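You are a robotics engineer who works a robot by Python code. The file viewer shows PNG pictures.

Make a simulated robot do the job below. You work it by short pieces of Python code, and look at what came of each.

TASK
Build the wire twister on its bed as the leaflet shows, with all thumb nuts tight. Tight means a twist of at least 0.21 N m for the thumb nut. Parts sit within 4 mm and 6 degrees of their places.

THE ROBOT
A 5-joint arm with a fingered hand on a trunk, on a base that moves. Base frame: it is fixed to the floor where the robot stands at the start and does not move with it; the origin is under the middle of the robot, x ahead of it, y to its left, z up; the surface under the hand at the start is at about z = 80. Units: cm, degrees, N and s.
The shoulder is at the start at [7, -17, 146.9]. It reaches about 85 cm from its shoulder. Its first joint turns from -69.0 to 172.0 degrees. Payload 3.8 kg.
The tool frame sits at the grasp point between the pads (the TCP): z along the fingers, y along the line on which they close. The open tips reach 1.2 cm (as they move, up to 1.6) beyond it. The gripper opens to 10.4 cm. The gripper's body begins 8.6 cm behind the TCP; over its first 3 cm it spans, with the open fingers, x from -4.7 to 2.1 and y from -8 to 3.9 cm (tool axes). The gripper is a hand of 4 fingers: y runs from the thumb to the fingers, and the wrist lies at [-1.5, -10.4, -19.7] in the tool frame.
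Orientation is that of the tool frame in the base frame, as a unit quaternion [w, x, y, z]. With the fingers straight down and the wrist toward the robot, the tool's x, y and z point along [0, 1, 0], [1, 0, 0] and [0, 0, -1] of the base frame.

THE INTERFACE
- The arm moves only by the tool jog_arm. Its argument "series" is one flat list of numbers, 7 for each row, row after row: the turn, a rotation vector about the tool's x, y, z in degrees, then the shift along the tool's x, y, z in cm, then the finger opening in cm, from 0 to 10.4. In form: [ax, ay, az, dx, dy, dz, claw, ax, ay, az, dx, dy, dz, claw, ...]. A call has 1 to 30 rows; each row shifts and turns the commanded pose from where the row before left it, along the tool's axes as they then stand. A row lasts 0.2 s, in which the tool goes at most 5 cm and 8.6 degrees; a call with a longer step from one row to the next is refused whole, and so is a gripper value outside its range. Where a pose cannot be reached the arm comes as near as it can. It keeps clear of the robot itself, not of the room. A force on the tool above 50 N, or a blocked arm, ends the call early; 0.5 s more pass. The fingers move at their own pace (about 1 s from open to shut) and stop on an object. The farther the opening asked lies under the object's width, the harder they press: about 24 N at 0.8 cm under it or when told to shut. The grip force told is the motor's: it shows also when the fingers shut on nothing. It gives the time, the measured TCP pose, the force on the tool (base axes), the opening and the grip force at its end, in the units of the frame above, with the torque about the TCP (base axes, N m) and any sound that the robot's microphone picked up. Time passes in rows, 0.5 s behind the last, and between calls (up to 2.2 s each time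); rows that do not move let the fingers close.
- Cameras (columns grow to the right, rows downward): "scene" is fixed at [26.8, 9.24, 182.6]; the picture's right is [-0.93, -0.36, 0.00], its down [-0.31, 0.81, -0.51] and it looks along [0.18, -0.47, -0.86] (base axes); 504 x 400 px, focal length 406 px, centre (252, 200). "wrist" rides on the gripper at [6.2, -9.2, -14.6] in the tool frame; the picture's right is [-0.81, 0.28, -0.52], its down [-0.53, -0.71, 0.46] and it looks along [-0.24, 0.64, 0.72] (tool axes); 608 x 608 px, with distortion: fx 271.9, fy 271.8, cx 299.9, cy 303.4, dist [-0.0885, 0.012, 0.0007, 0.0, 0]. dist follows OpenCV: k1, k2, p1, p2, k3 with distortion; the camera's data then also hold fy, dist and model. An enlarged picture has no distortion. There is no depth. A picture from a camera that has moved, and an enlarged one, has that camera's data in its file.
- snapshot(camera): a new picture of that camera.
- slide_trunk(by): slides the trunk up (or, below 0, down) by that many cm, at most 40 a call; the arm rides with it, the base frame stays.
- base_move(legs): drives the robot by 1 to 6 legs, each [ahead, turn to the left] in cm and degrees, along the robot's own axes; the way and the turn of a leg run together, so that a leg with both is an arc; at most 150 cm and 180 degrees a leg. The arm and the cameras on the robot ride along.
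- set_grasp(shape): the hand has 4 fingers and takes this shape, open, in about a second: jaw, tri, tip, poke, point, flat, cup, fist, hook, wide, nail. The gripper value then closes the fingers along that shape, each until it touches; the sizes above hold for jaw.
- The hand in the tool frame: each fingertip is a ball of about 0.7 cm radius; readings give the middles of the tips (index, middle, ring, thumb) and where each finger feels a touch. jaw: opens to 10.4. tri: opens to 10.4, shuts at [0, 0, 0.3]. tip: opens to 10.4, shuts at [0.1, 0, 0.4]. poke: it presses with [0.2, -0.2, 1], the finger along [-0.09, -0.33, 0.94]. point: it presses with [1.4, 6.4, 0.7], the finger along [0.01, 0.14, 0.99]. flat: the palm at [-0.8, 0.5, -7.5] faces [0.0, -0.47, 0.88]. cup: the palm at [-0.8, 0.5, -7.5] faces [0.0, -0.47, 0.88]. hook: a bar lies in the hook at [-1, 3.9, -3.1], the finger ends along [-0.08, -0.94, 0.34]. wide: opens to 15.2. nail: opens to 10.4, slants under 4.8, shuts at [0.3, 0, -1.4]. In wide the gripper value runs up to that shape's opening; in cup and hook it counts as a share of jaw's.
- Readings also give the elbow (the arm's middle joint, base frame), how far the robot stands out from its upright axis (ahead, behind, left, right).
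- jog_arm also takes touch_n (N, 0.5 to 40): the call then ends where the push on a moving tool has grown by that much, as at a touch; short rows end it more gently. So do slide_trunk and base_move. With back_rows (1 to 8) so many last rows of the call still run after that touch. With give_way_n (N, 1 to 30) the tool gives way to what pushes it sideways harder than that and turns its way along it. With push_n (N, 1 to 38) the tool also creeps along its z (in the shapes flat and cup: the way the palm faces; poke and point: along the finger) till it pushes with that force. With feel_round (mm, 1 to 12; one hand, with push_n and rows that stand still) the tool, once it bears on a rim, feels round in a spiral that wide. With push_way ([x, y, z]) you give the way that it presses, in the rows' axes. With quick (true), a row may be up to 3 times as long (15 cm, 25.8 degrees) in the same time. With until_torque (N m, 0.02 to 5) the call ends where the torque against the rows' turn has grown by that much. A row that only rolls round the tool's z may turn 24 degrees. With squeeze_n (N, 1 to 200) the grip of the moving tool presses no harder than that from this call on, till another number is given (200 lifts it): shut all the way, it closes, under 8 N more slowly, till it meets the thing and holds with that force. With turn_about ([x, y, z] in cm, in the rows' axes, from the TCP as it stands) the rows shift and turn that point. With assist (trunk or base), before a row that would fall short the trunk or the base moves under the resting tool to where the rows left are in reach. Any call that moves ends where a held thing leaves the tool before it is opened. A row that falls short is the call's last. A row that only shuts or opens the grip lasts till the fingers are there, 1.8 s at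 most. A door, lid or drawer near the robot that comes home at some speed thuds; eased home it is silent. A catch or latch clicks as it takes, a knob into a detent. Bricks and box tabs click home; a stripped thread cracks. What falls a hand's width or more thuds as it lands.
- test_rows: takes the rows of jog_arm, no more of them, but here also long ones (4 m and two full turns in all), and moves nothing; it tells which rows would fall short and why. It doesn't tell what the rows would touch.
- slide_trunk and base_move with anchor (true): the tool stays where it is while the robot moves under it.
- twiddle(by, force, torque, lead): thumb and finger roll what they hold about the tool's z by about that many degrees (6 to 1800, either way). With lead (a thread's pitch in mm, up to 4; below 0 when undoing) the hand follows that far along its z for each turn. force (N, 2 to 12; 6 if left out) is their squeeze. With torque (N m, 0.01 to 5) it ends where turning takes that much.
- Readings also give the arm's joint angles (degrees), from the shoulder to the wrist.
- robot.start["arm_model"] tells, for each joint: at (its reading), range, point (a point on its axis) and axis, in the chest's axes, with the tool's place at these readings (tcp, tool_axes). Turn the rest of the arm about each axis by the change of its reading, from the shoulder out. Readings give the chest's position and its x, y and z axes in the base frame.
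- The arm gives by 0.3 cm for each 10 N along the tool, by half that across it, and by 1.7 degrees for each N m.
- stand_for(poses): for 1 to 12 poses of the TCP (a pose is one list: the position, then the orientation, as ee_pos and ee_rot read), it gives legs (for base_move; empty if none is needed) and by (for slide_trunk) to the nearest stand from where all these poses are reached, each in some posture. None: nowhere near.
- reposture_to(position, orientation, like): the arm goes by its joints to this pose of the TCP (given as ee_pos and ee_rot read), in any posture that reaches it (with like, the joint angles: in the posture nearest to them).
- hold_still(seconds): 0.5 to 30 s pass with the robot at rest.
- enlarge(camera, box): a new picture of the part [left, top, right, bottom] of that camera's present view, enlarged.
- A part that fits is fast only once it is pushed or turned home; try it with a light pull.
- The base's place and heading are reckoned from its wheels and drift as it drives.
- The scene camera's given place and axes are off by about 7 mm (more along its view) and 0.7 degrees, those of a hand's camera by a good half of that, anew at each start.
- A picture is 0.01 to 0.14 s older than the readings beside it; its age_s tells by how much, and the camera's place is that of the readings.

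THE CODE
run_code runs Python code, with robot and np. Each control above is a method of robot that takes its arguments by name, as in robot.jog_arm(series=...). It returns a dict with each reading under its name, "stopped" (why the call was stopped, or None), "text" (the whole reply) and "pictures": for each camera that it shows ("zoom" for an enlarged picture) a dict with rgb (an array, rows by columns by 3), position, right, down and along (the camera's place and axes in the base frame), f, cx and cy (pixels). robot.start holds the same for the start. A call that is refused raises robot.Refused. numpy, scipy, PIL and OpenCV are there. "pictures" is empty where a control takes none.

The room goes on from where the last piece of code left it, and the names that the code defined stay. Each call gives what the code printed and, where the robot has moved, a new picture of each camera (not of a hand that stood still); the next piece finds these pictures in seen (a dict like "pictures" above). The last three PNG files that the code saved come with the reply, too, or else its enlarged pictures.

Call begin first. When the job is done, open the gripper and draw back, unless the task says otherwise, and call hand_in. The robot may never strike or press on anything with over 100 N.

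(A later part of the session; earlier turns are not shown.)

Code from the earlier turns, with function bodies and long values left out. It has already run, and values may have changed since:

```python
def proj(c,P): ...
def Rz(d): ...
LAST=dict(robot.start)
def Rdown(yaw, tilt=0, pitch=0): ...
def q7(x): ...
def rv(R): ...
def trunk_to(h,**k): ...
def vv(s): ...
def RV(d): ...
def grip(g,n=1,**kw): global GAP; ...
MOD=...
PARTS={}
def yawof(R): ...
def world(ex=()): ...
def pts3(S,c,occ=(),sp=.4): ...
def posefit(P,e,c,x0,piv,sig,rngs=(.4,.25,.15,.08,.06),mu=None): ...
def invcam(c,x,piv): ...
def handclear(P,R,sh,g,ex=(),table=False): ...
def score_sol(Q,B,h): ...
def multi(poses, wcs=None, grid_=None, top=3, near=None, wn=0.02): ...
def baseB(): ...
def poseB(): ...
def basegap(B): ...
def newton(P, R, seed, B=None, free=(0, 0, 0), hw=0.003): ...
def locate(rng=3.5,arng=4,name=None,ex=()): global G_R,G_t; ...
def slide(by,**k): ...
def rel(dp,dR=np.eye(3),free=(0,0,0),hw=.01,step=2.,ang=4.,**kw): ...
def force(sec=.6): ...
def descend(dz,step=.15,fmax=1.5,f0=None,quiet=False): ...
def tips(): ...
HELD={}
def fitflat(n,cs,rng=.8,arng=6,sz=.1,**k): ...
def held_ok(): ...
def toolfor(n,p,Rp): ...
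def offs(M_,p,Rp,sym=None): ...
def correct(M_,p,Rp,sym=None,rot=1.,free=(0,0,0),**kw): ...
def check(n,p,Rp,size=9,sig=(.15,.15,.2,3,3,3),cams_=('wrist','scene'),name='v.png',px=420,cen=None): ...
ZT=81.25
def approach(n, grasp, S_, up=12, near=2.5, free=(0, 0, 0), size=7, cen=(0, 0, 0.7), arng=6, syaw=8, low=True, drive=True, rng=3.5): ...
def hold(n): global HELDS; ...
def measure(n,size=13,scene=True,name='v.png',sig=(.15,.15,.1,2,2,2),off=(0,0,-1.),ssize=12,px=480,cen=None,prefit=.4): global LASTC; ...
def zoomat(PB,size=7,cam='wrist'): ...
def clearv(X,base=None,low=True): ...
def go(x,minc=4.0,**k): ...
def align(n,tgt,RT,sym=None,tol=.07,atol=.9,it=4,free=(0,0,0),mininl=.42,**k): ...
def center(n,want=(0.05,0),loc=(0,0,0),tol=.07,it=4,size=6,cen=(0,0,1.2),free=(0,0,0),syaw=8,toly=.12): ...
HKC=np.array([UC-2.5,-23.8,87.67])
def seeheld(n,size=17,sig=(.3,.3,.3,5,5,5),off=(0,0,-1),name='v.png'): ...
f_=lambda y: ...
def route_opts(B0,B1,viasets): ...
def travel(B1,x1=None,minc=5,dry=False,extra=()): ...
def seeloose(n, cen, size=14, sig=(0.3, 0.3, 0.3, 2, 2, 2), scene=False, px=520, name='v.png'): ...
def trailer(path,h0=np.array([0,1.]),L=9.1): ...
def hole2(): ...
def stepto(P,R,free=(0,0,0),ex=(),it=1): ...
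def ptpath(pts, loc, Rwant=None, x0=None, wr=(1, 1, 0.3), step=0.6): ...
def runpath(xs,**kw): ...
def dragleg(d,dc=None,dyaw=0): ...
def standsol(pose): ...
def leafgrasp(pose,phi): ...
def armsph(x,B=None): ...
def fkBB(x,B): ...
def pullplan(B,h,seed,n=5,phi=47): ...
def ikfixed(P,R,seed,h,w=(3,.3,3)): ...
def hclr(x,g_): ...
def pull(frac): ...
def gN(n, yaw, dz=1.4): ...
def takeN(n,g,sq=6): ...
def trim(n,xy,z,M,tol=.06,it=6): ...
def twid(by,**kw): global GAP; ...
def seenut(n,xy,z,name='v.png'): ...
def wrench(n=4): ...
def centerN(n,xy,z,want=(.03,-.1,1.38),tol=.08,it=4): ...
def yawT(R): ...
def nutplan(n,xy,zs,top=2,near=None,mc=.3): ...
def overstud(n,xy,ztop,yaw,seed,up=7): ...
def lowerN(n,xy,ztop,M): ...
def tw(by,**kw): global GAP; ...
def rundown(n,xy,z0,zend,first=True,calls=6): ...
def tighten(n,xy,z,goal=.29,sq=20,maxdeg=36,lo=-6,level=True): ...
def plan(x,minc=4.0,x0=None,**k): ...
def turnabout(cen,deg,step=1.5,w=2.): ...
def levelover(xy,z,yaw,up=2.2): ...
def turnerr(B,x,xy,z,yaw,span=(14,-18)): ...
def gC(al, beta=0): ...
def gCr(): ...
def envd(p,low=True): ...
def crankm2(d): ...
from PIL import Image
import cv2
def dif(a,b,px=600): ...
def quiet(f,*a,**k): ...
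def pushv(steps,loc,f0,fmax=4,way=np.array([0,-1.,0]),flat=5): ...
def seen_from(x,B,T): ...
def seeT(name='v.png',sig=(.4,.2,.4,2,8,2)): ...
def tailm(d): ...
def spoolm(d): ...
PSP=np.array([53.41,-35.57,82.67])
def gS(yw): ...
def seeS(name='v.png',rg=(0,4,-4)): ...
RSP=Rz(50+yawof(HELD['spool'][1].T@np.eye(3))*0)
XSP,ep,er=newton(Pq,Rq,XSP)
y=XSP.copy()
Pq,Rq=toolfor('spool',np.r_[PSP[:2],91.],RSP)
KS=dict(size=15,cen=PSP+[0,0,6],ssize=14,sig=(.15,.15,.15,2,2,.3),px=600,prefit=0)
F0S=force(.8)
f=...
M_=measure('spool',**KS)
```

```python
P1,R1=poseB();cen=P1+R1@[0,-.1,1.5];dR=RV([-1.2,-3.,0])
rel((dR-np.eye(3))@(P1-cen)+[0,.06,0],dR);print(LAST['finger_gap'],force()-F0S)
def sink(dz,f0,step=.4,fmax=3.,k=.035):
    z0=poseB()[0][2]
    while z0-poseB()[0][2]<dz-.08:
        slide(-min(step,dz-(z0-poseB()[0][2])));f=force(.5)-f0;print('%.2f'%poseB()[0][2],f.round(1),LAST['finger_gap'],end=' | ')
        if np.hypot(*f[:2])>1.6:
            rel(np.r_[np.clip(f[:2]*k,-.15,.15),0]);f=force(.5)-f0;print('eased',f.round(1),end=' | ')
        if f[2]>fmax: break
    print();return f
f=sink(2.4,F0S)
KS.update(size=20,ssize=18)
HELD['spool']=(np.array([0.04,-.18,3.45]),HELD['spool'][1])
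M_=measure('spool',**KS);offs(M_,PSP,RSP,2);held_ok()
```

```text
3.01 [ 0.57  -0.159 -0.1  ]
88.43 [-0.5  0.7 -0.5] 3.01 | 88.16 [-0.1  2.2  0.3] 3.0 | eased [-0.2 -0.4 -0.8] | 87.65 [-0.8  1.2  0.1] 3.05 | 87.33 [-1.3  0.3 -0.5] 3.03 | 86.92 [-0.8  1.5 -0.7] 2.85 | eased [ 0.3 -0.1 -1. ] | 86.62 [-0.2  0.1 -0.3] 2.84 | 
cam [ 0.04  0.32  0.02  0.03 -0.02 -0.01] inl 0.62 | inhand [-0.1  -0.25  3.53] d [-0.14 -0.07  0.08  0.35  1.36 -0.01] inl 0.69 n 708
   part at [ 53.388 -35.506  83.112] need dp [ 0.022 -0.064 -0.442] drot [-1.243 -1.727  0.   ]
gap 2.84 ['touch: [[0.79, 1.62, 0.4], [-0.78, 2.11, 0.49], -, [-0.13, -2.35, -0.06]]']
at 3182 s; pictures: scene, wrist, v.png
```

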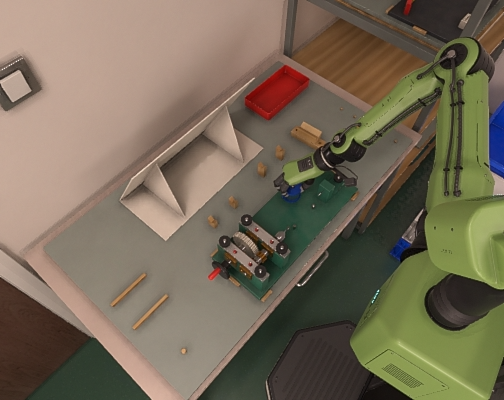

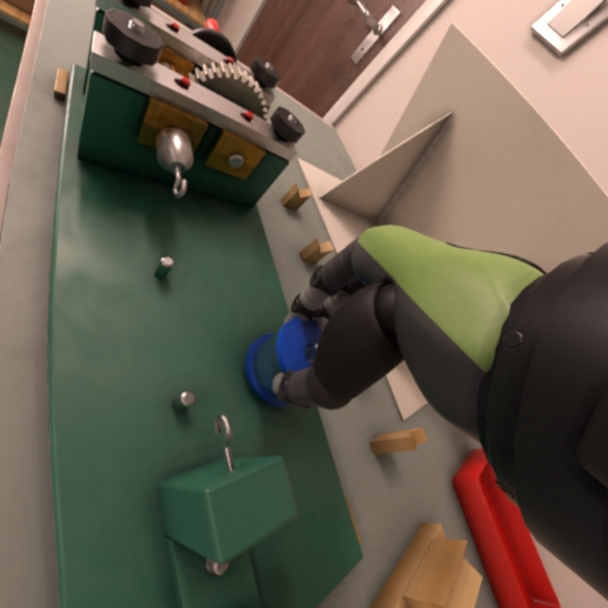

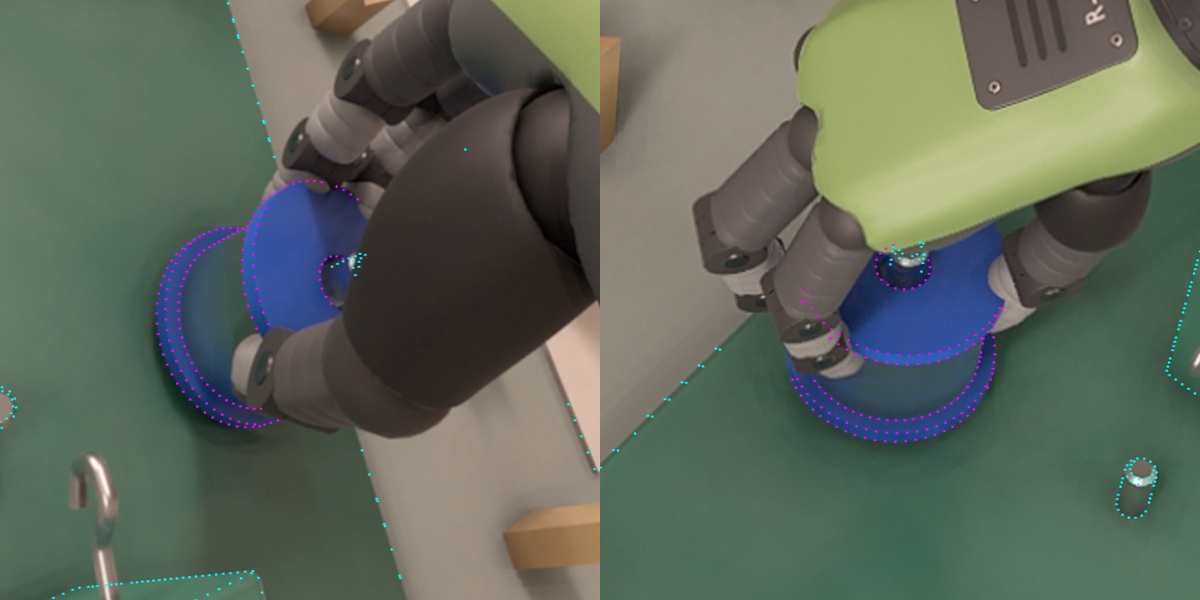

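```python
d,f=descend(.9,step=.13,fmax=2.6,f0=F0S)
grip(0,n=1,squeeze_n=2.5);grip(4.6,n=3);print(force()-F0S,LAST['finger_gap'],tips())
grip(6.6,n=3);print(force()-F0S,LAST['finger_gap'],tips())
hold(None);PARTS['spool'].update(p=PSP.copy(),R=np.eye(3),on=True)
print(handclear(*poseB(),'tri',6.6))
f1=force();slide(1.2);print(force()-f1,tips());slide(8)
y,ims=check('spool',PSP,np.eye(3),size=13,cen=PSP+[0,0,2.5],px=600,sig=(.15,.15,.2,3,3,.1))
```

```text
86.38:(-1.0 0.1 -0.9) 86.19:(-1.0 0.1 -0.9) 86.13:(-0.7 1.1 -0.1) 86.06:(-0.5 -0.0 0.5) 86.05:(0.7 -0.9 2.4) 85.88:(-0.4 0.1 6.5)
[ 0.095 -0.533  2.48 ] 4.53 ['fingertips: [[0.81, 3.0, 0.44], [-0.88, 3.0, 0.38], [-2.51, -0.69, -5.49], [-0.01, -3.16, 0.41]]']
[0.206 0.32  2.95 ] 6.82 ['fingertips: [[0.93, 3.96, 0.41], [-0.86, 4.01, 0.41], [-2.51, -0.69, -5.49], [0.0, -4.04, 0.35]]']
[('spool', 0.44), ('tail', 1.27), ('bed', 1.58)]
[-0.387  0.427 -0.58 ] ['fingertips: [[0.93, 3.96, 0.41], [-0.86, 4.01, 0.41], [-2.51, -0.69, -5.49], [0.0, -4.04, 0.35]]']
spool off its place by [ 0.09 -0.03 -0.11 -0.52 -0.05 -0.  ] inl 0.55 n 855
at 3198 s; pictures: scene, wrist, v.png
```

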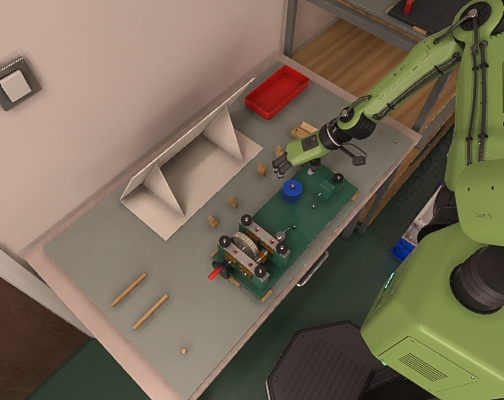

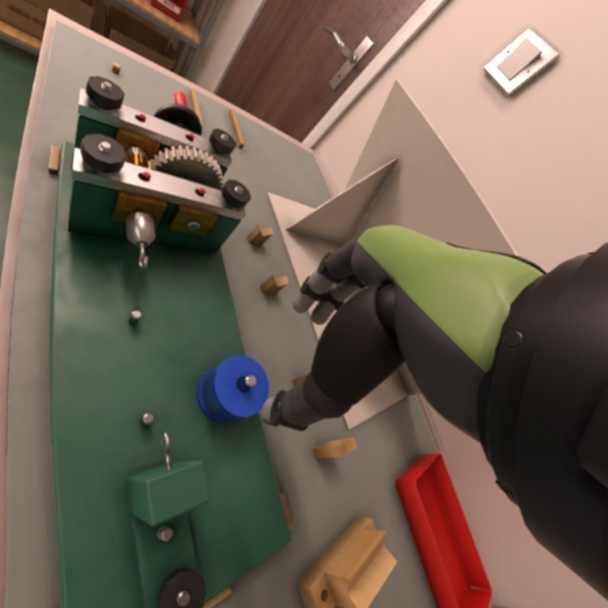

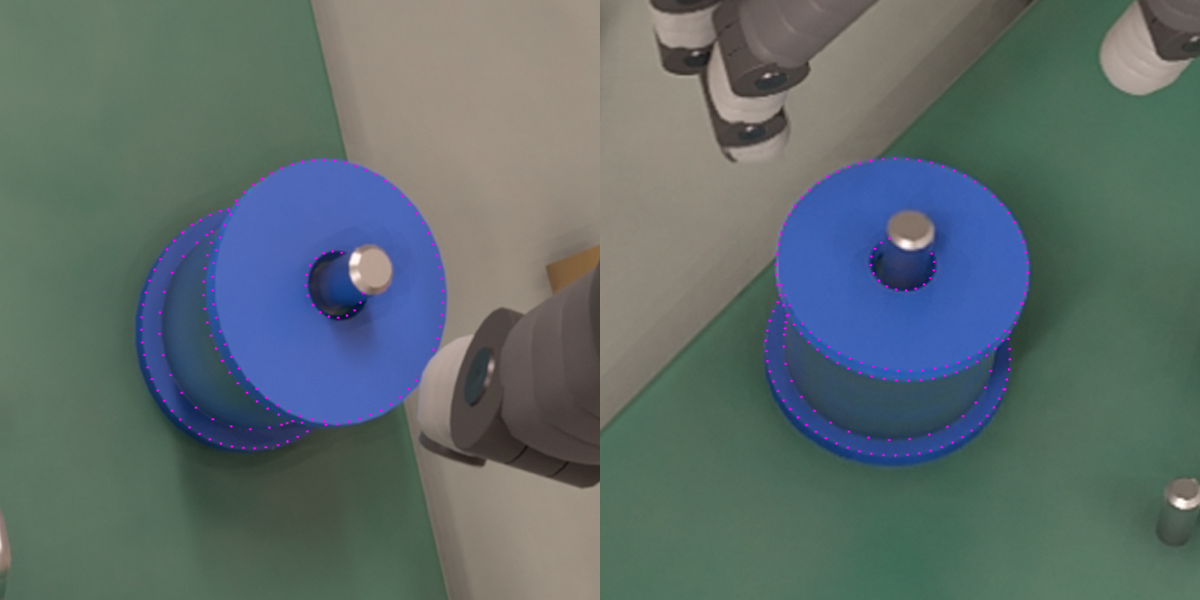

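```python
def regcam(cen,size,cam):
    cen=np.array(cen,float);c=zoomat(cen,size,cam);Pe,e,sm=pts3(world(),c,sp=.15)
    x,inl=posefit(Pe,e,c,np.zeros(6),cen,[.2,.2,.07,.12,.12,.2] if cam=='wrist' else [.04,.04,.04,.01,.01,.02],rngs=(.3,.2,.12,.08,.05));return invcam(c,x,cen)
cen=np.array([46.08,-38.5,87]);cw,cs_=regcam(cen,13,'wrist'),regcam(cen,11,'scene')
marks=[np.array([[46.08,v_,z_] for v_ in np.arange(-40,-36.4,.05) for z_ in (87.66,)]+[[46.08,-37.54,z_] for z_ in np.arange(86.5,89,.05)])]
ims=[]
for c in (cw,cs_):
    im=c['rgb'].copy();im=cv2.resize(im,None,fx=2,fy=2,interpolation=cv2.INTER_CUBIC);q=proj(c,marks[0])*2
    for p_ in q: cv2.circle(im,(int(p_[0]),int(p_[1])),1,(255,0,255),-1)
    q0=proj(c,np.array([[46.08,-38.3,87.66]]))[0]*2;x0_,y0_=int(max(0,q0[0]-300)),int(max(0,q0[1]-300));ims.append(np.ascontiguousarray(cv2.resize(im[y0_:y0_+600,x0_:x0_+600],(600,600))))
Image.fromarray(np.hstack(ims)).save('v.png')
```

```text
at 3198 s; pictures: v.png
```

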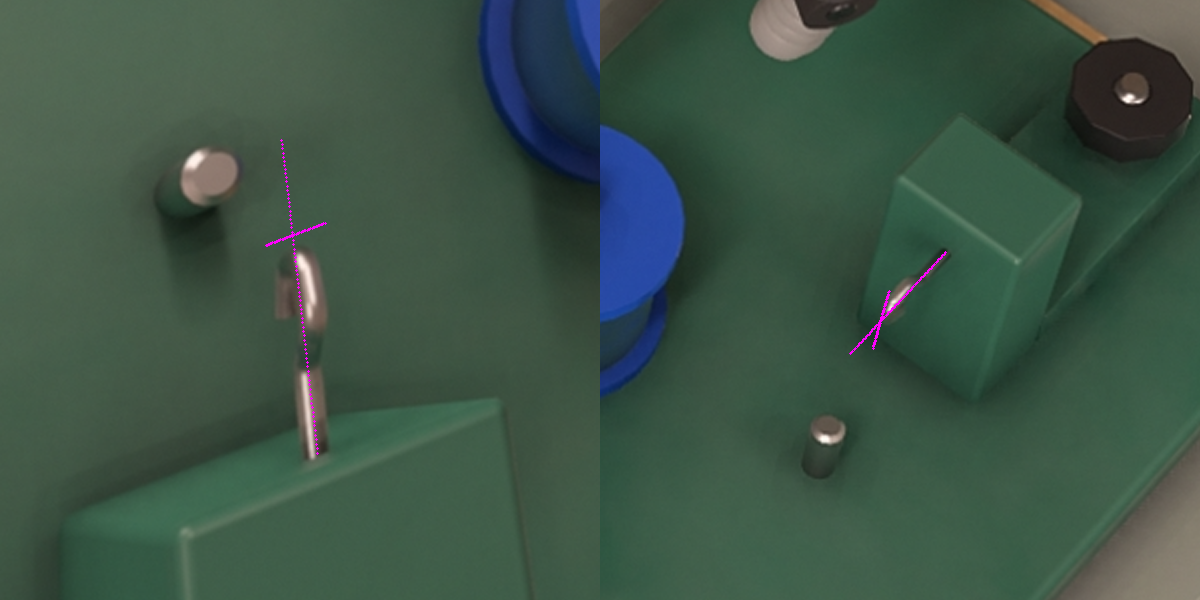

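```python
trunk_to(147)
print([vv(s).round(2) for s in MOD['guide'][1:2]])
PG=np.array([46.08,-32.04,82.67]);ZG=3.75
def gG(dl):
    def g_():
        a=PARTS['guide'];return a['p']*[1,1,0]+[0,0,ZT-.05+ZG],a['R']@Rdown(dl)
    return g_
alts=[gG(0)(),gG(180)()];pls=[(PG+[0,0,ZG],Rdown(yw)) for yw in (0,180)]
print([handclear(*p_,'tri',4.6,['guide']) for p_ in alts+pls])
print('both');o=multi([alts,pls],wcs=[.6,1.],top=4,near=baseB())
print('pick');o1=multi([alts],top=4,near=baseB())
print('place');o2=multi([pls],top=4,near=baseB())
```

```text
[array([[ 0.  , -3.4 ,  1.9 ],
       [ 1.58, -3.4 ,  1.9 ],
       [ 1.58, -3.4 ,  4.1 ],
       [ 1.6 , -3.4 ,  5.12],
       [ 1.5 , -3.4 ,  5.12],
       [ 0.  , -3.4 ,  4.1 ],
       [ 0.  ,  3.4 ,  1.9 ],
       [ 1.58,  3.4 ,  1.9 ],
       [ 1.58,  3.4 ,  4.1 ],
       [ 1.6 ,  3.4 ,  5.12],
       [ 1.5 ,  3.4 ,  5.12],
       [ 0.  ,  3.4 ,  4.1 ]])]
[[('stat', 4.71), ('bed', 4.77), ('tray', 11.39)], [('stat', 5.29), ('bed', 5.53), ('leaf', 7.37)], [('spool', 0.39), ('bed', 2.14), ('tail', 4.73)], [('spool', 1.35), ('bed', 2.65), ('leaf', 17.57)]]
both
B [ 5. -2. 15.] tot 10.4
      [ 28.  42.  35. -64.  80. 135.   1.] 3.4
      [-51.  78. 121. -40.  90. 131.   0.] 6.7
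B [ -5.  -27.   37.5] tot 12.0
      [ 24.  40.  35. -74. 102. 139.   1.] 3.5
      [-19.  32. 115. -69.  55. 136.   0.] 7.9
B [  0.  -49.5  82.5] tot 12.2
      [-58.  59.  39.  59.  50. 136.   0.] 5.5
      [-37.  45. 119. -86. 110. 137.   0.] 5.4
B [-10.  -42.   52.5] tot 12.9
      [ 31.  42.  23. -76. 109. 137.   1.] 4.4
      [ -7.  33. 112. -84.  63. 132.   0.] 7.6
pick
B [ -2.5 -17.   30. ] tot 5.6
      [ 25.  42.  33. -68.  94. 138.   1.] 5.2
B [ 7.5 -2.  15. ] tot 5.9
      [ 24.  41.  33. -59.  83. 139.   1.] 5.6
B [ -7.5 -37.   45. ] tot 6.2
      [ 26.  40.  36. -80. 107. 138.   1.] 5.4
B [  5.  -37.   22.5] tot 6.6
      [-48. 124.  84.  50.  66. 113.   0.] 6.1
place
B [  7.5  13.  -15. ] tot 4.7
      [-47. 127. 112. -11. 116. 118.   0.] 4.0
B [ 7.5 23.   7.5] tot 5.2
      [-51.  81.  77.   8.  87. 134.   0.] 4.4
B [-5.  10.5 22.5] tot 5.5
      [-52.  80.  84.  -8.  98. 135.   0.] 4.8
B [0. 3. 0.] tot 5.7
      [-53. 125. 117. -27. 125. 122.   0.] 5.3
at 3201 s; pictures: scene, wrist
```

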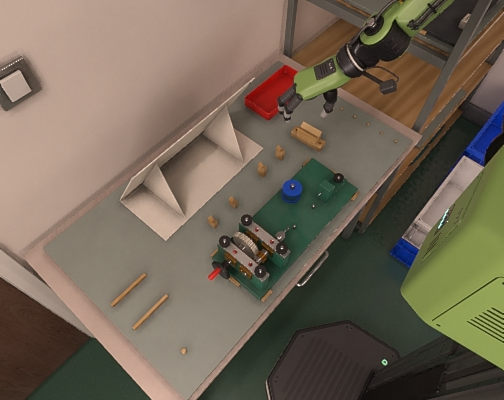

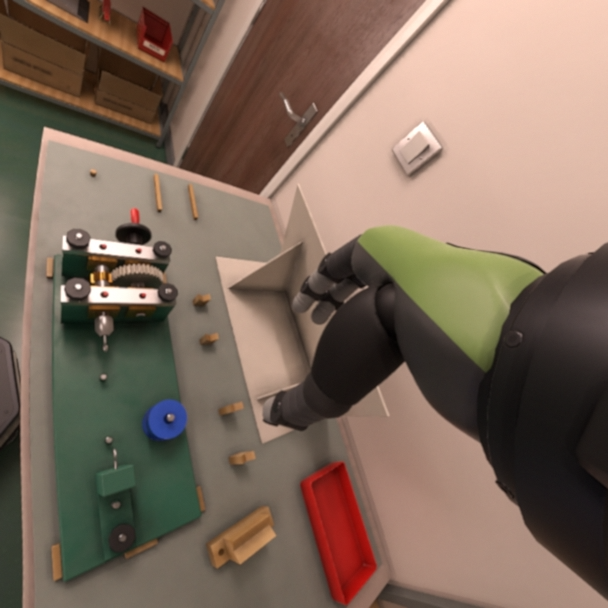

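```python
ZG=4.0;XG=1.0
def gG(dl):
    def g_():
        a=PARTS['guide'];R=a['R']@Rdown(dl);return a['p']*[1,1,0]+[0,0,ZT-.05+ZG]+R[:,0]*XG,R
    return g_
gg=gG(0);print('place clear',handclear(PG+[0,XG,ZG],Rdown(0),'tri',4.4,['guide']))
BGp=np.array([4.5,-37,22.5]);xp,ep,er=newton(*gg(),o1[3]['xs'][0],B=BGp);print(xp,ep,er,basegap(BGp[None]),score_sol(q7(xp)[None],BGp[None],xp[5:6]),[clearv(np.r_[xp[:5],h],base=BGp) for h in (147,135,128)])
grip(4.8)
travel(BGp,np.r_[xp[:5],147]);c=locate(rng=6)
approach('guide',gg,dict(B=BGp,x=xp),up=15,near=3.2,size=14,cen=(0,0,2.5),drive=False,arng=4,syaw=3)
P,R=gg();P1,R1=poseB();print('need',P-P1,np.degrees(rv(R@R1.T)),baseB())
```

```text
place clear [('spool', 1.17), ('bed', 2.9), ('tail', 5.75)]
[-49.074 123.555  84.605  48.627  65.071 113.925] 2.1500155051027038e-05 [-0.  0. -0.] [11.5] (array([4.723]), array([1.358]), array([7.888])) [array([7.888]), array([7.888]), array([7.888])]
legs [[0.0, 78.0], [-23.0, 0.0], [0.0, -63.0]] carry 0 clear 5.6 gap 9.7
base [  4.3 -37.3  22.5]
locate d [-0.383  0.005 -0.039 -0.009  0.02   0.475] score 0.65/0.40 inl 0.21 n 2010 base [  4.548 -36.926  22.042]
ik [-48.6 124.2  84.8  49.   65.4 113.4] err 0.0 [ 0. -0.  0.]
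locate d [-0.032  0.076 -0.076 -0.042  0.002 -0.008] score 0.63/0.45 inl 0.22 n 1989 base [  4.522 -37.02   22.05 ]
guide [ 62.647 -56.023  81.152  93.806] inl 0.72 n 573
hand clearance [('bed', 4.03), ('stat', 4.2), ('tray', 12.55)]
ik [-48.7 124.   85.1  48.5  65.4 113.6] [ 0. -0.  0.] (7.7, 'shelf')
moveB x [-48.7 123.8  85.3  48.4  65.2 116.9] err [0.037 0.054 0.13 ] [-0.112 -0.025 -0.081] F [-0.4, -0.2, -0.6]
guide [ 62.667 -55.983  81.167  93.901] inl 0.81 n 379
need [ 0.057  0.093 -3.07 ] [-0.112 -0.025  0.013] [  4.549 -37.117  22.05 ]
at 3221 s; pictures: scene, wrist, v.png
```

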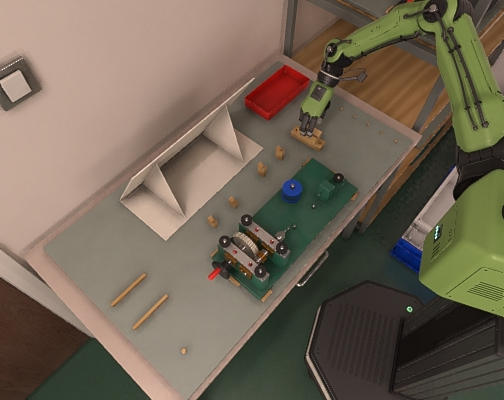

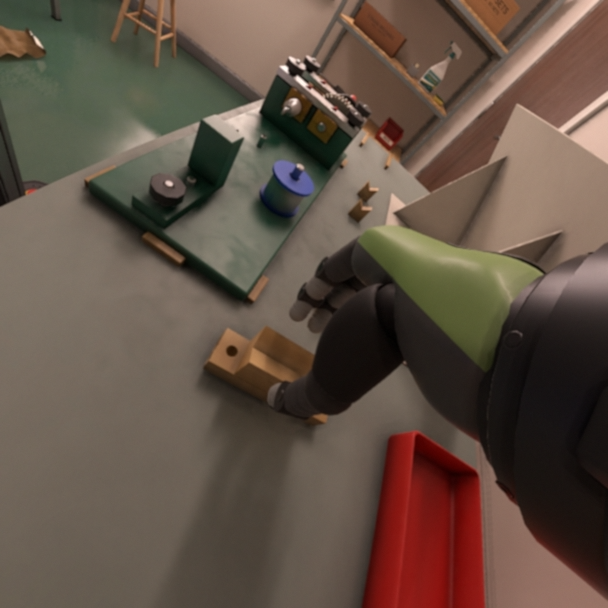

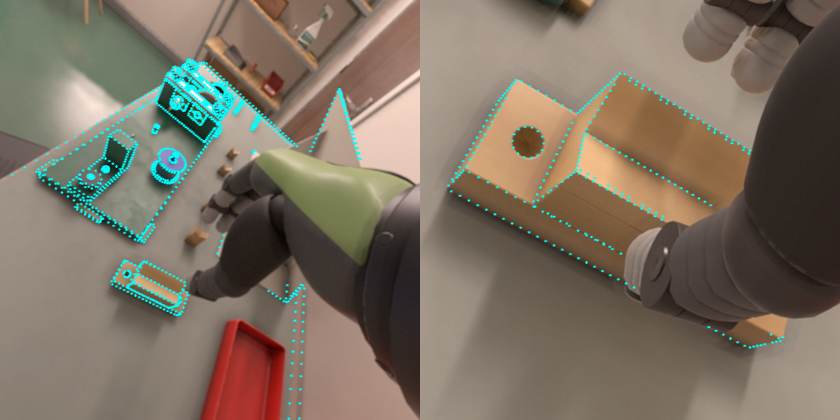

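```python
ZG=3.7;print(handclear(PG+[0,XG,ZG],Rdown(0),'tri',4.4,['guide']))
CK=dict(want=(-XG,0.),size=13,cen=(0,0,2.5),syaw=2,tol=.15,toly=.1)
t=center('guide',**CK);descend(t[2]-ZG-.8,step=.9)
t=center('guide',**CK);descend(t[2]-ZG,step=.45)
f0=force();grip(3.9);grip(0,squeeze_n=5);print(LAST['finger_gap'],tips());grip(0,n=2,squeeze_n=9);print(LAST['finger_gap'],tips(),force()-f0,LAST['grip_force'])
c=zoomat(PARTS['guide']['p']+[0,0,2.5],13);fitflat('guide',[c],rng=.3,arng=2,syaw=3)
P1,R1=poseB();a=PARTS['guide'];HELD['guide']=(R1.T@(a['p']-P1),R1.T@a['R']);print(HELD['guide'],P1)
slide(.5);print(force()-f0);held_ok();slide(2.);print(force()-f0);held_ok()
a['on']=False;hold('guide');seeheld('guide',size=15,sig=(.2,.2,.2,3,3,3),off=(0,0,-1.5))
```

```text
[('spool', 0.95), ('bed', 2.6), ('tail', 5.69)]
in tool [-1.06  0.07  7.09] inl 0.84
87.53:(-0.7 -0.2 0.3) 86.46:(0.1 -0.1 0.1) 85.76:(-0.1 -0.5 0.6)
in tool [-1.02  0.08  4.56] inl 0.83
85.35:(0.1 -0.5 -0.2) 84.98:(-0.1 -0.4 0.0)
2.81 ['fingertips: [[0.94, 2.01, 0.4], [-0.8, 2.08, 0.45], [-2.5, -0.7, -5.94], [0.03, -2.28, 0.35]]', 'touch: [[0.91, 1.44, 0.43], [-0.87, 1.44, 0.39], -, [0.01, -1.66, 0.35]]']
2.58 ['fingertips: [[0.94, 2.01, 0.4], [-0.91, 1.98, 0.34], [-2.51, -0.6, -6.31], [0.04, -2.15, 0.37]]', 'touch: [[0.91, 1.46, 0.33], [-0.95, 1.55, 0.47], -, [0.06, -1.69, 0.23]]'] [-0.169  0.267  0.3  ] 8.9
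guide [ 62.603 -56.046  81.253  93.882] inl 0.82 n 364
(array([-1.034, -0.05 ,  3.739]), array([[-0.   ,  1.   , -0.002],
       [ 1.   ,  0.   ,  0.   ],
       [ 0.   , -0.002, -1.   ]])) [ 61.561 -56.067  84.99 ]
[-0.071 -0.092 -0.61 ]
gap 2.58 ['touch: [[0.91, 1.56, 0.42], [-0.9, 1.48, 0.4], -, [0.02, -1.65, 0.3]]']
[ 0.125  0.146 -0.75 ]
gap 2.58 ['touch: [[0.94, 1.51, 0.37], [-0.86, 1.53, 0.41], -, [-0.05, -1.68, 0.29]]']
inhand [-1.07 -0.07  3.7 ] d [-0.03 -0.02 -0.04  0.09 -0.79 -0.05] inl 0.80 n 431
   tilt [ 0.2 -0.6  0. ] gap 2.58 ['touch: [[0.94, 1.51, 0.37], [-0.86, 1.53, 0.41], -, [-0.05, -1.68, 0.29]]']
at 3236 s; pictures: scene, wrist, v.png
```

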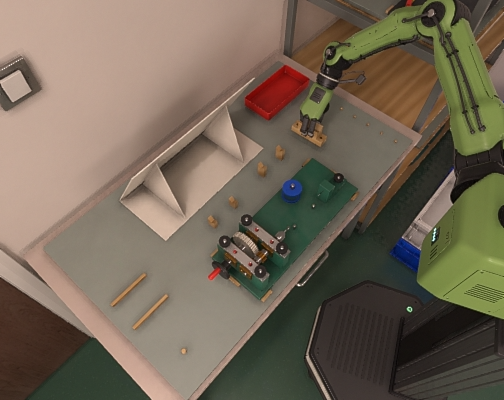

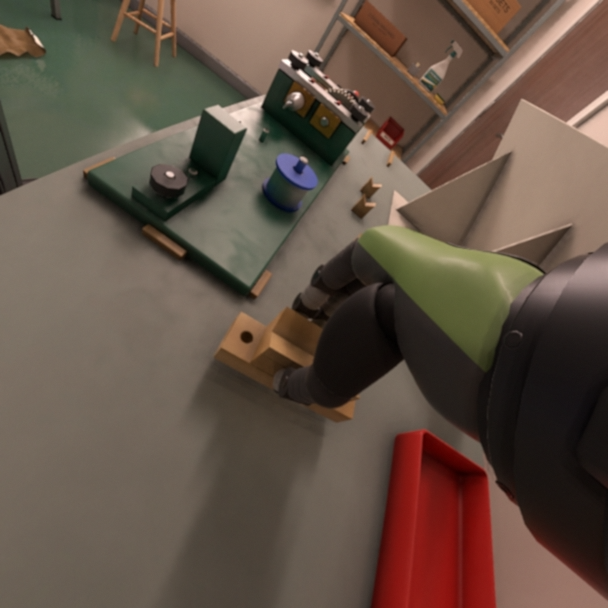

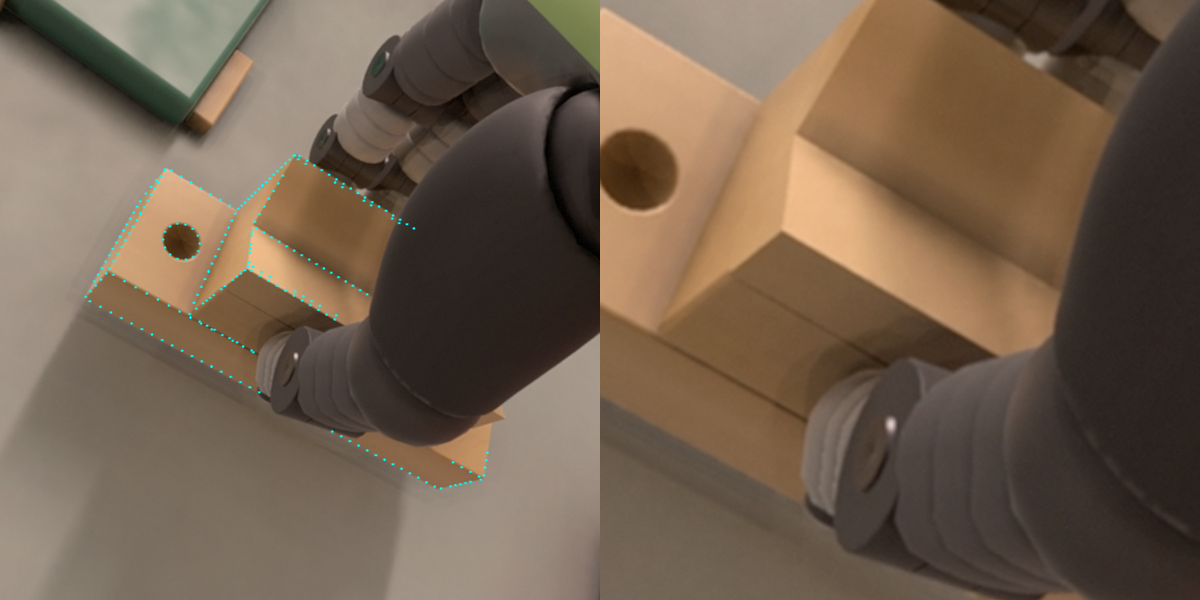

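```python
trunk_to(147);held_ok()
BQ=np.array([3.,12,-10]);Pq,Rq=toolfor('guide',PG,np.eye(3));XQ,ep,er=newton(Pq,Rq,o2[0]['xs'][0],B=BQ);print(XQ,ep,er,basegap(BQ[None]),score_sol(q7(XQ)[None],BQ[None],XQ[5:6]))
travel(BQ,np.r_[XQ[:5],147]);held_ok();c=locate(rng=6)
XQ,ep,er=newton(Pq,Rq,XQ);y=XQ.copy();y[5]+=18;print(XQ,clearv(y));r=go(y);held_ok()
c=locate(rng=3);seeheld('guide',size=15,sig=(.3,.2,.3,3,4,3),off=(0,0,-1.5),name=None);hold('guide')
Pq,Rq=toolfor('guide',np.r_[PG[0],PG[1]+.5,91.5],np.eye(3));stepto(Pq,Rq,ex=['guide']);slide(-2.3)
KG=dict(size=22,cen=PG+[0,0,5],ssize=20,sig=(.12,.12,.12,1.5,1.5,1.5),px=650,prefit=0)
M_=measure('guide',**KG);offs(M_,PG,np.eye(3));held_ok()
```

```text
gap 2.56 ['touch: [[0.89, 1.41, 0.4], [-0.91, 1.51, 0.4], -, [0.01, -1.73, 0.3]]']
[-48.245 128.008 109.565 -11.265 120.731 117.746] 1.6877897779079175e-06 [-0.  0. -0.] [7.794] (array([3.186]), array([1.061]), array([11.601]))
legs [[0.0, 70.0], [49.0, 0.0], [0.0, -102.0]] carry 0 clear 7.6 gap 7.8
base [ 3.3 13.1 -9.4]
gap 2.47 ['touch: [[0.95, 1.49, 0.44], [-0.91, 1.5, 0.45], -, [0.08, -1.75, 0.3]]']
locate d [ 0.749  0.888 -0.008 -0.012 -0.015  0.111] score 0.56/0.36 inl 0.20 n 1930 base [ 2.616 12.304 -9.476]
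[-48.557 127.378 108.484 -10.65  120.49  117.962] [9.949]
upright path: tilt 1 clear 19.8
gap 2.71 ['touch: [[0.83, 1.49, 0.41], [-0.94, 1.47, 0.45], -, [0.01, -1.7, 0.24]]']
locate d [-0.033  0.126 -0.038 -0.004  0.094  0.008] score 0.59/0.38 inl 0.30 n 1968 base [ 2.756 12.084 -9.489]
inhand [-1.01 -0.21  3.71] d [ 0.06 -0.14  0.02  2.02  2.68 -0.09] inl 0.66 n 444
   tilt [ 2.8  2.1 -0. ] gap 2.7 ['touch: [[0.86, 1.55, 0.4], [-0.83, 1.51, 0.36], -, [-0.05, -1.69, 0.29]]']
arm clear 20.1 [('leaf', 24.45), ('tray', 36.05)] moveB x [-47.7 127.6 112.7 -17.4 119.1 126.4] err [ 0.057 -0.032  0.022] [ 0.216  0.108 -0.06 ] F [-0.6, 0.1, -0.3]
cam [-0.02 -0.16 -0.   -0.04  0.    0.17] inl 0.44 | inhand [-1.   -0.24  3.65] d [ 0.02 -0.03 -0.06 -0.39  1.09 -0.41] inl 0.58 n 827
   part at [ 46.087 -31.345  89.259] need dp [-0.007 -0.695 -6.589] drot [-0.829  0.582 -0.364]
gap 2.7 ['touch: [[0.82, 1.45, 0.42], [-0.98, 1.51, 0.45], -, [0.01, -1.7, 0.23]]']
at 3261 s; pictures: scene, wrist, v.png
```

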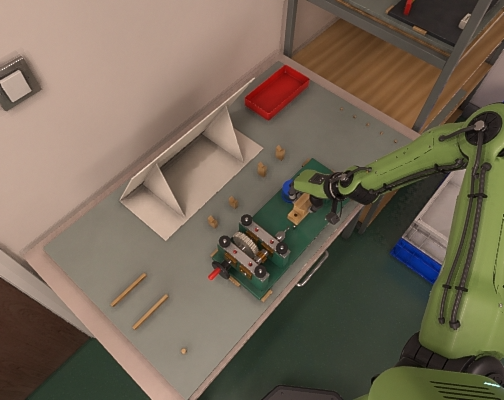

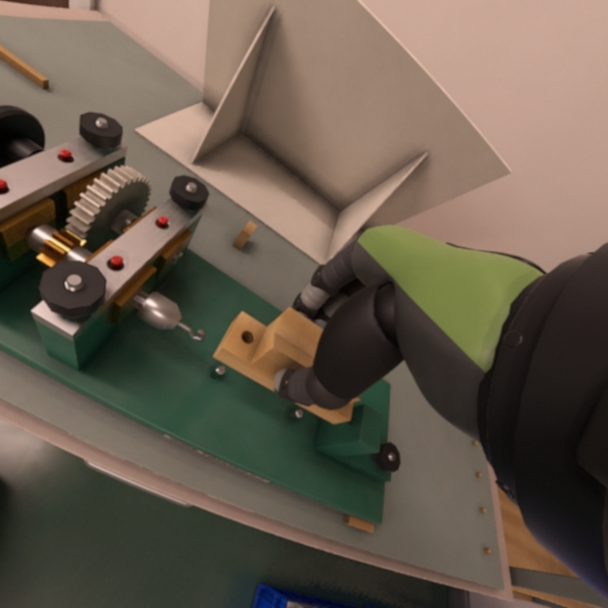

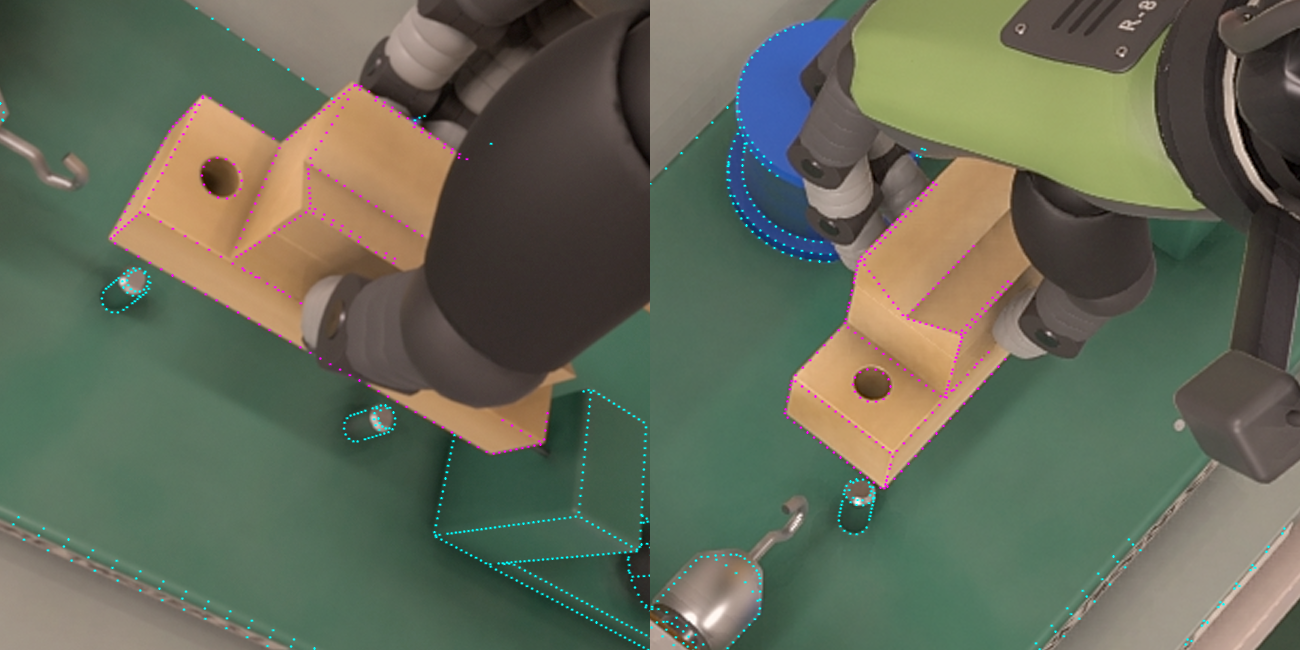

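```python
print(HKC)
correct(M_,np.r_[PG[0],PG[1]+.5,M_[0][2]],np.eye(3))
M_=measure('guide',**KG);offs(M_,PG,np.eye(3))
F0G=force(.8)
d,f=descend(M_[0][2]-85.05,step=.6,fmax=1.,f0=F0G)
KG['cen']=PG+[0,0,4]
M_=measure('guide',**KG);offs(M_,PG,np.eye(3));held_ok()
```

```text
[ 46.084 -23.8    87.67 ]
   part at [ 46.087 -31.345  89.259] need dp [-0.007 -0.195  0.   ] drot [-0.829  0.582 -0.364]
cam [ 0.07 -0.11  0.   -0.05 -0.02 -0.05] inl 0.41 | inhand [-0.98 -0.24  3.65] d [ 0.01  0.   -0.   -0.2  -1.12  0.48] inl 0.65 n 829
   part at [ 46.063 -31.687  89.281] need dp [ 0.017 -0.353 -6.611] drot [0.916 0.336 0.543]
92.27:(-0.0 0.1 0.1) 91.53:(-0.2 0.3 0.7) 90.97:(-0.6 0.2 0.6) 90.39:(-0.4 0.1 0.2) 89.81:(-0.5 0.1 0.2) 89.24:(-0.4 0.5 0.1) 88.76:(0.0 0.4 0.2) 88.72:(-0.1 0.3 0.2)
cam [ 0.08 -0.12  0.09  0.01 -0.01  0.06] inl 0.42 | inhand [-1.03 -0.22  3.59] d [-0.04  0.01 -0.05 -0.91  0.51 -0.24] inl 0.56 n 801
   part at [ 46.097 -31.646  85.085] need dp [-0.017 -0.394 -2.415] drot [0.484 1.251 0.355]
gap 2.65 ['touch: [[0.86, 1.47, 0.42], [-0.93, 1.49, 0.37], -, [-0.08, -1.64, 0.24]]']
at 3273 s; pictures: scene, wrist, v.png
```

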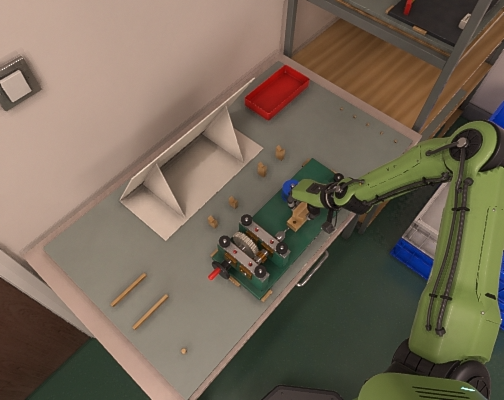

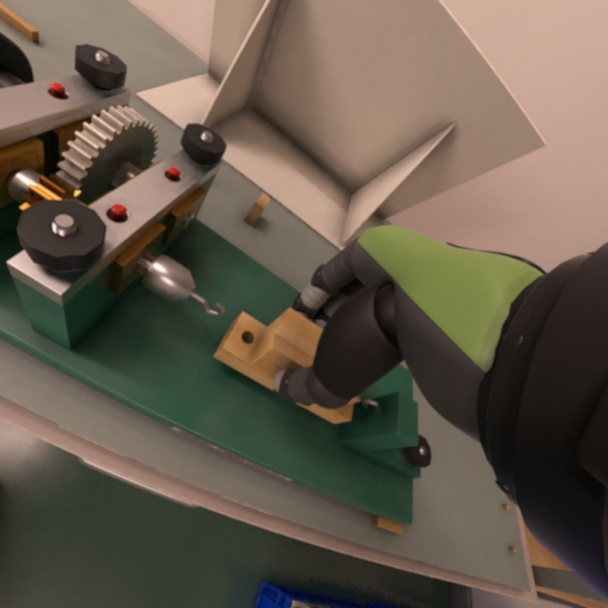

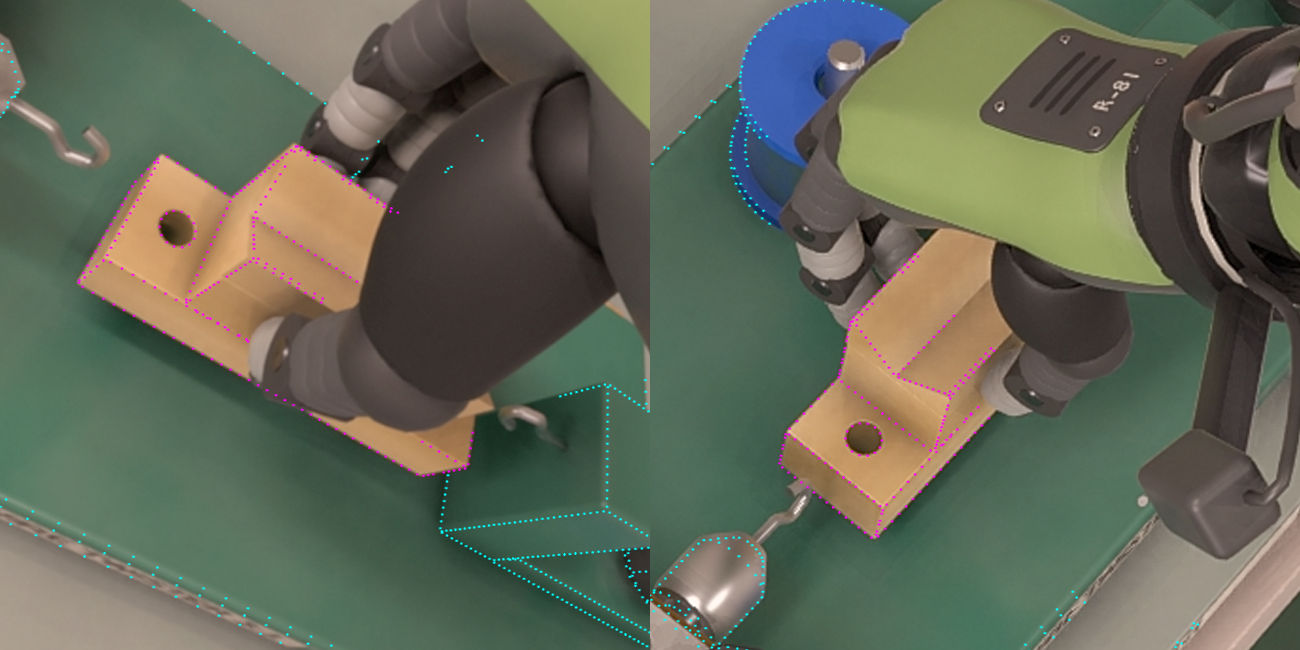

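```python
M_=align('guide',np.r_[PG[:2],84.85],np.eye(3),tol=.06,atol=.8,it=5,**KG)
F0G=force(.8)
d,f=descend(M_[0][2]-84.47+.5,step=.15,fmax=1.2,f0=F0G)
M_=measure('guide',**KG);offs(M_,PG,np.eye(3));held_ok()
```

```text
cam [ 0.07 -0.12  0.09  0.   -0.01  0.04] inl 0.40 | inhand [-1.02 -0.23  3.58] d [ 0.01 -0.01 -0.01 -0.07 -0.03  0.03] inl 0.56 n 797
   part at [ 46.093 -31.643  85.098] need dp [-0.013 -0.397 -0.248] drot [0.51  1.32  0.359]
cam [ 0.04 -0.19  0.04  0.01  0.01  0.06] inl 0.37 | inhand [-1.03 -0.21  3.63] d [-0.01  0.02  0.05  0.69 -0.01 -0.09] inl 0.50 n 806
   part at [ 46.007 -32.023  84.716] need dp [ 0.073 -0.017  0.134] drot [-0.034 -0.801 -0.578]
cam [-0.02 -0.14  0.1  -0.05  0.04  0.11] inl 0.39 | inhand [-1.02 -0.25  3.55] d [ 0.01 -0.03 -0.08 -0.67 -0.89  0.46] inl 0.60 n 805
   part at [ 46.028 -32.097  84.978] need dp [ 0.052  0.057 -0.128] drot [0.793 0.336 0.645]
cam [-0.04 -0.11 -0.07  0.02  0.02  0.15] inl 0.42 | inhand [-1.03 -0.23  3.58] d [-0.    0.02  0.03  0.08  0.86 -0.37] inl 0.56 n 815
   part at [ 46.121 -32.06   84.761] need dp [-0.041  0.02   0.089] drot [-0.659  0.254 -0.113]
88.31:(-0.9 -0.1 0.7) 88.11:(-1.3 1.0 1.7)
cam [ 0.03 -0.1   0.04 -0.04  0.04  0.04] inl 0.39 | inhand [-1.05 -0.29  3.62] d [-0.02 -0.06  0.04  0.89 -1.35  0.03] inl 0.58 n 821
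   part at [ 46.119 -32.086  84.476] need dp [-0.039  0.046 -1.806] drot [ 0.656 -0.768 -0.043]
gap 2.36 ['touch: [[0.78, 1.55, 0.38], [-0.94, 1.48, 0.43], -, [-0.03, -1.72, 0.24]]']
at 3280 s; pictures: scene, wrist, v.png
```

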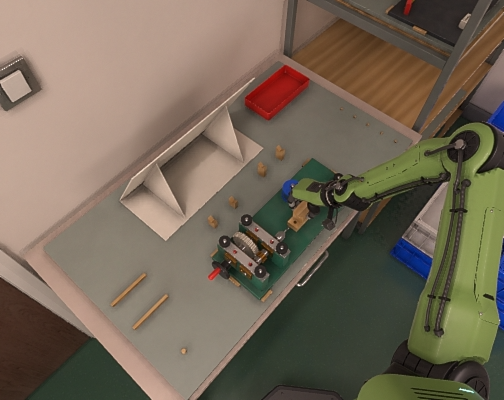

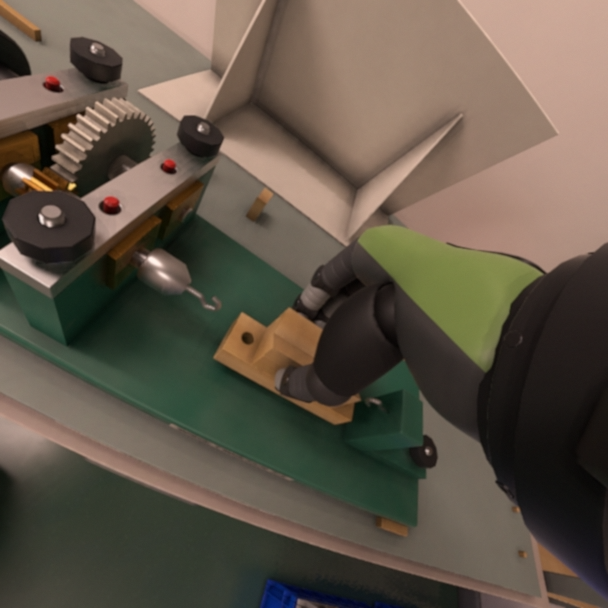

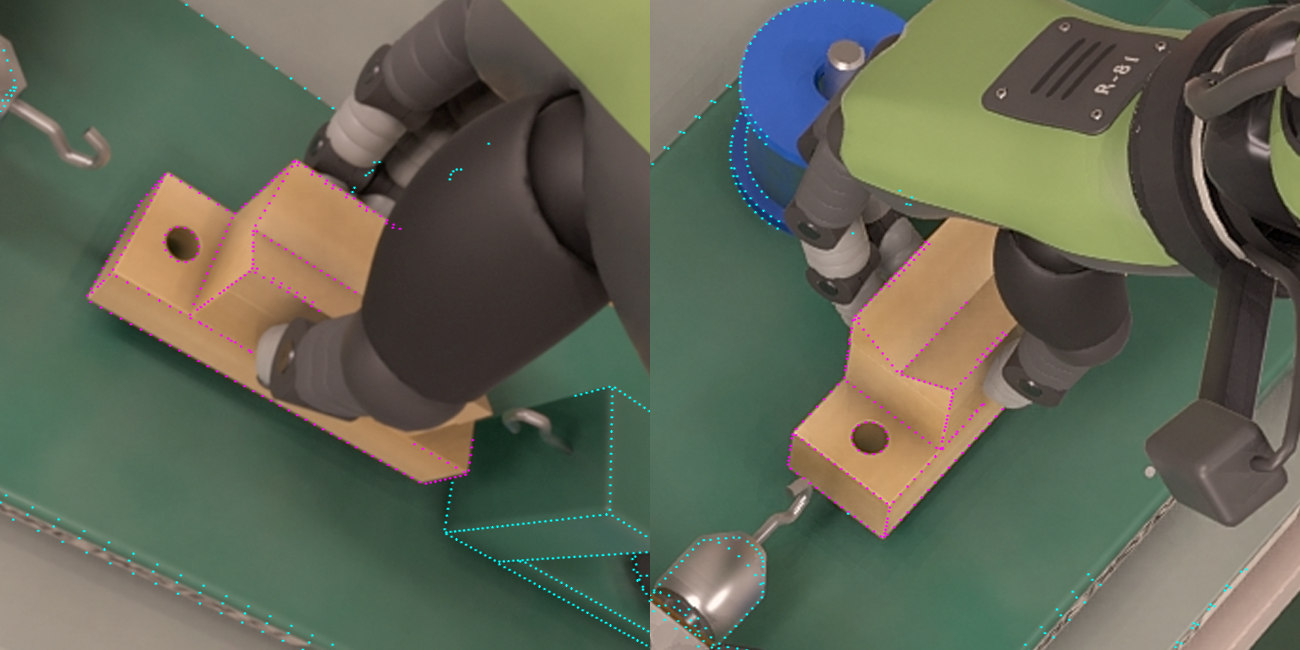

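```python
rel([-.07,.06,0]);print(force()-F0G,tips()[1:])
f=sink(1.5,F0G,step=.15,fmax=2.5)
M_=measure('guide',**KG);offs(M_,PG,np.eye(3));held_ok()
```

```text
[ 0.002  0.022 -0.17 ] ['touch: [[0.83, 1.51, 0.43], [-0.92, 1.46, 0.43], -, [-0.06, -1.72, 0.36]]']
87.94 [-0.7 -0.  -0.9] 2.34 | 87.85 [-0.5  0.1 -0.9] 2.34 | 87.62 [-0.6 -0.3 -0.4] 2.27 | 87.55 [-0.   0.8 -0.5] 2.27 | 87.40 [ 0.1  0.7 -0.7] 2.27 | 87.30 [ 0.3  0.1 -0.6] 2.27 | 87.04 [ 0.   0.3 -0.5] 2.27 | 86.82 [-0.4 -0.1 -1. ] 2.47 | 86.76 [ 0.3  0.  -0.5] 2.55 | 86.57 [-0.7  0.2  0.3] 2.55 | 
cam [-0.09  0.04  0.01 -0.03 -0.04  0.07] inl 0.42 | inhand [-0.93 -0.29  3.54] d [ 0.12 -0.   -0.08 -0.02  1.    0.78] inl 0.64 n 814
   part at [ 46.01  -31.903  83.041] need dp [ 0.07  -0.137 -0.371] drot [-0.381 -0.652  0.58 ]
gap 2.55 ['touch: [[0.87, 1.58, 0.36], [-0.75, 1.55, 0.31], -, [0.17, -1.65, 0.33]]']
at 3293 s; pictures: scene, wrist, v.png
```

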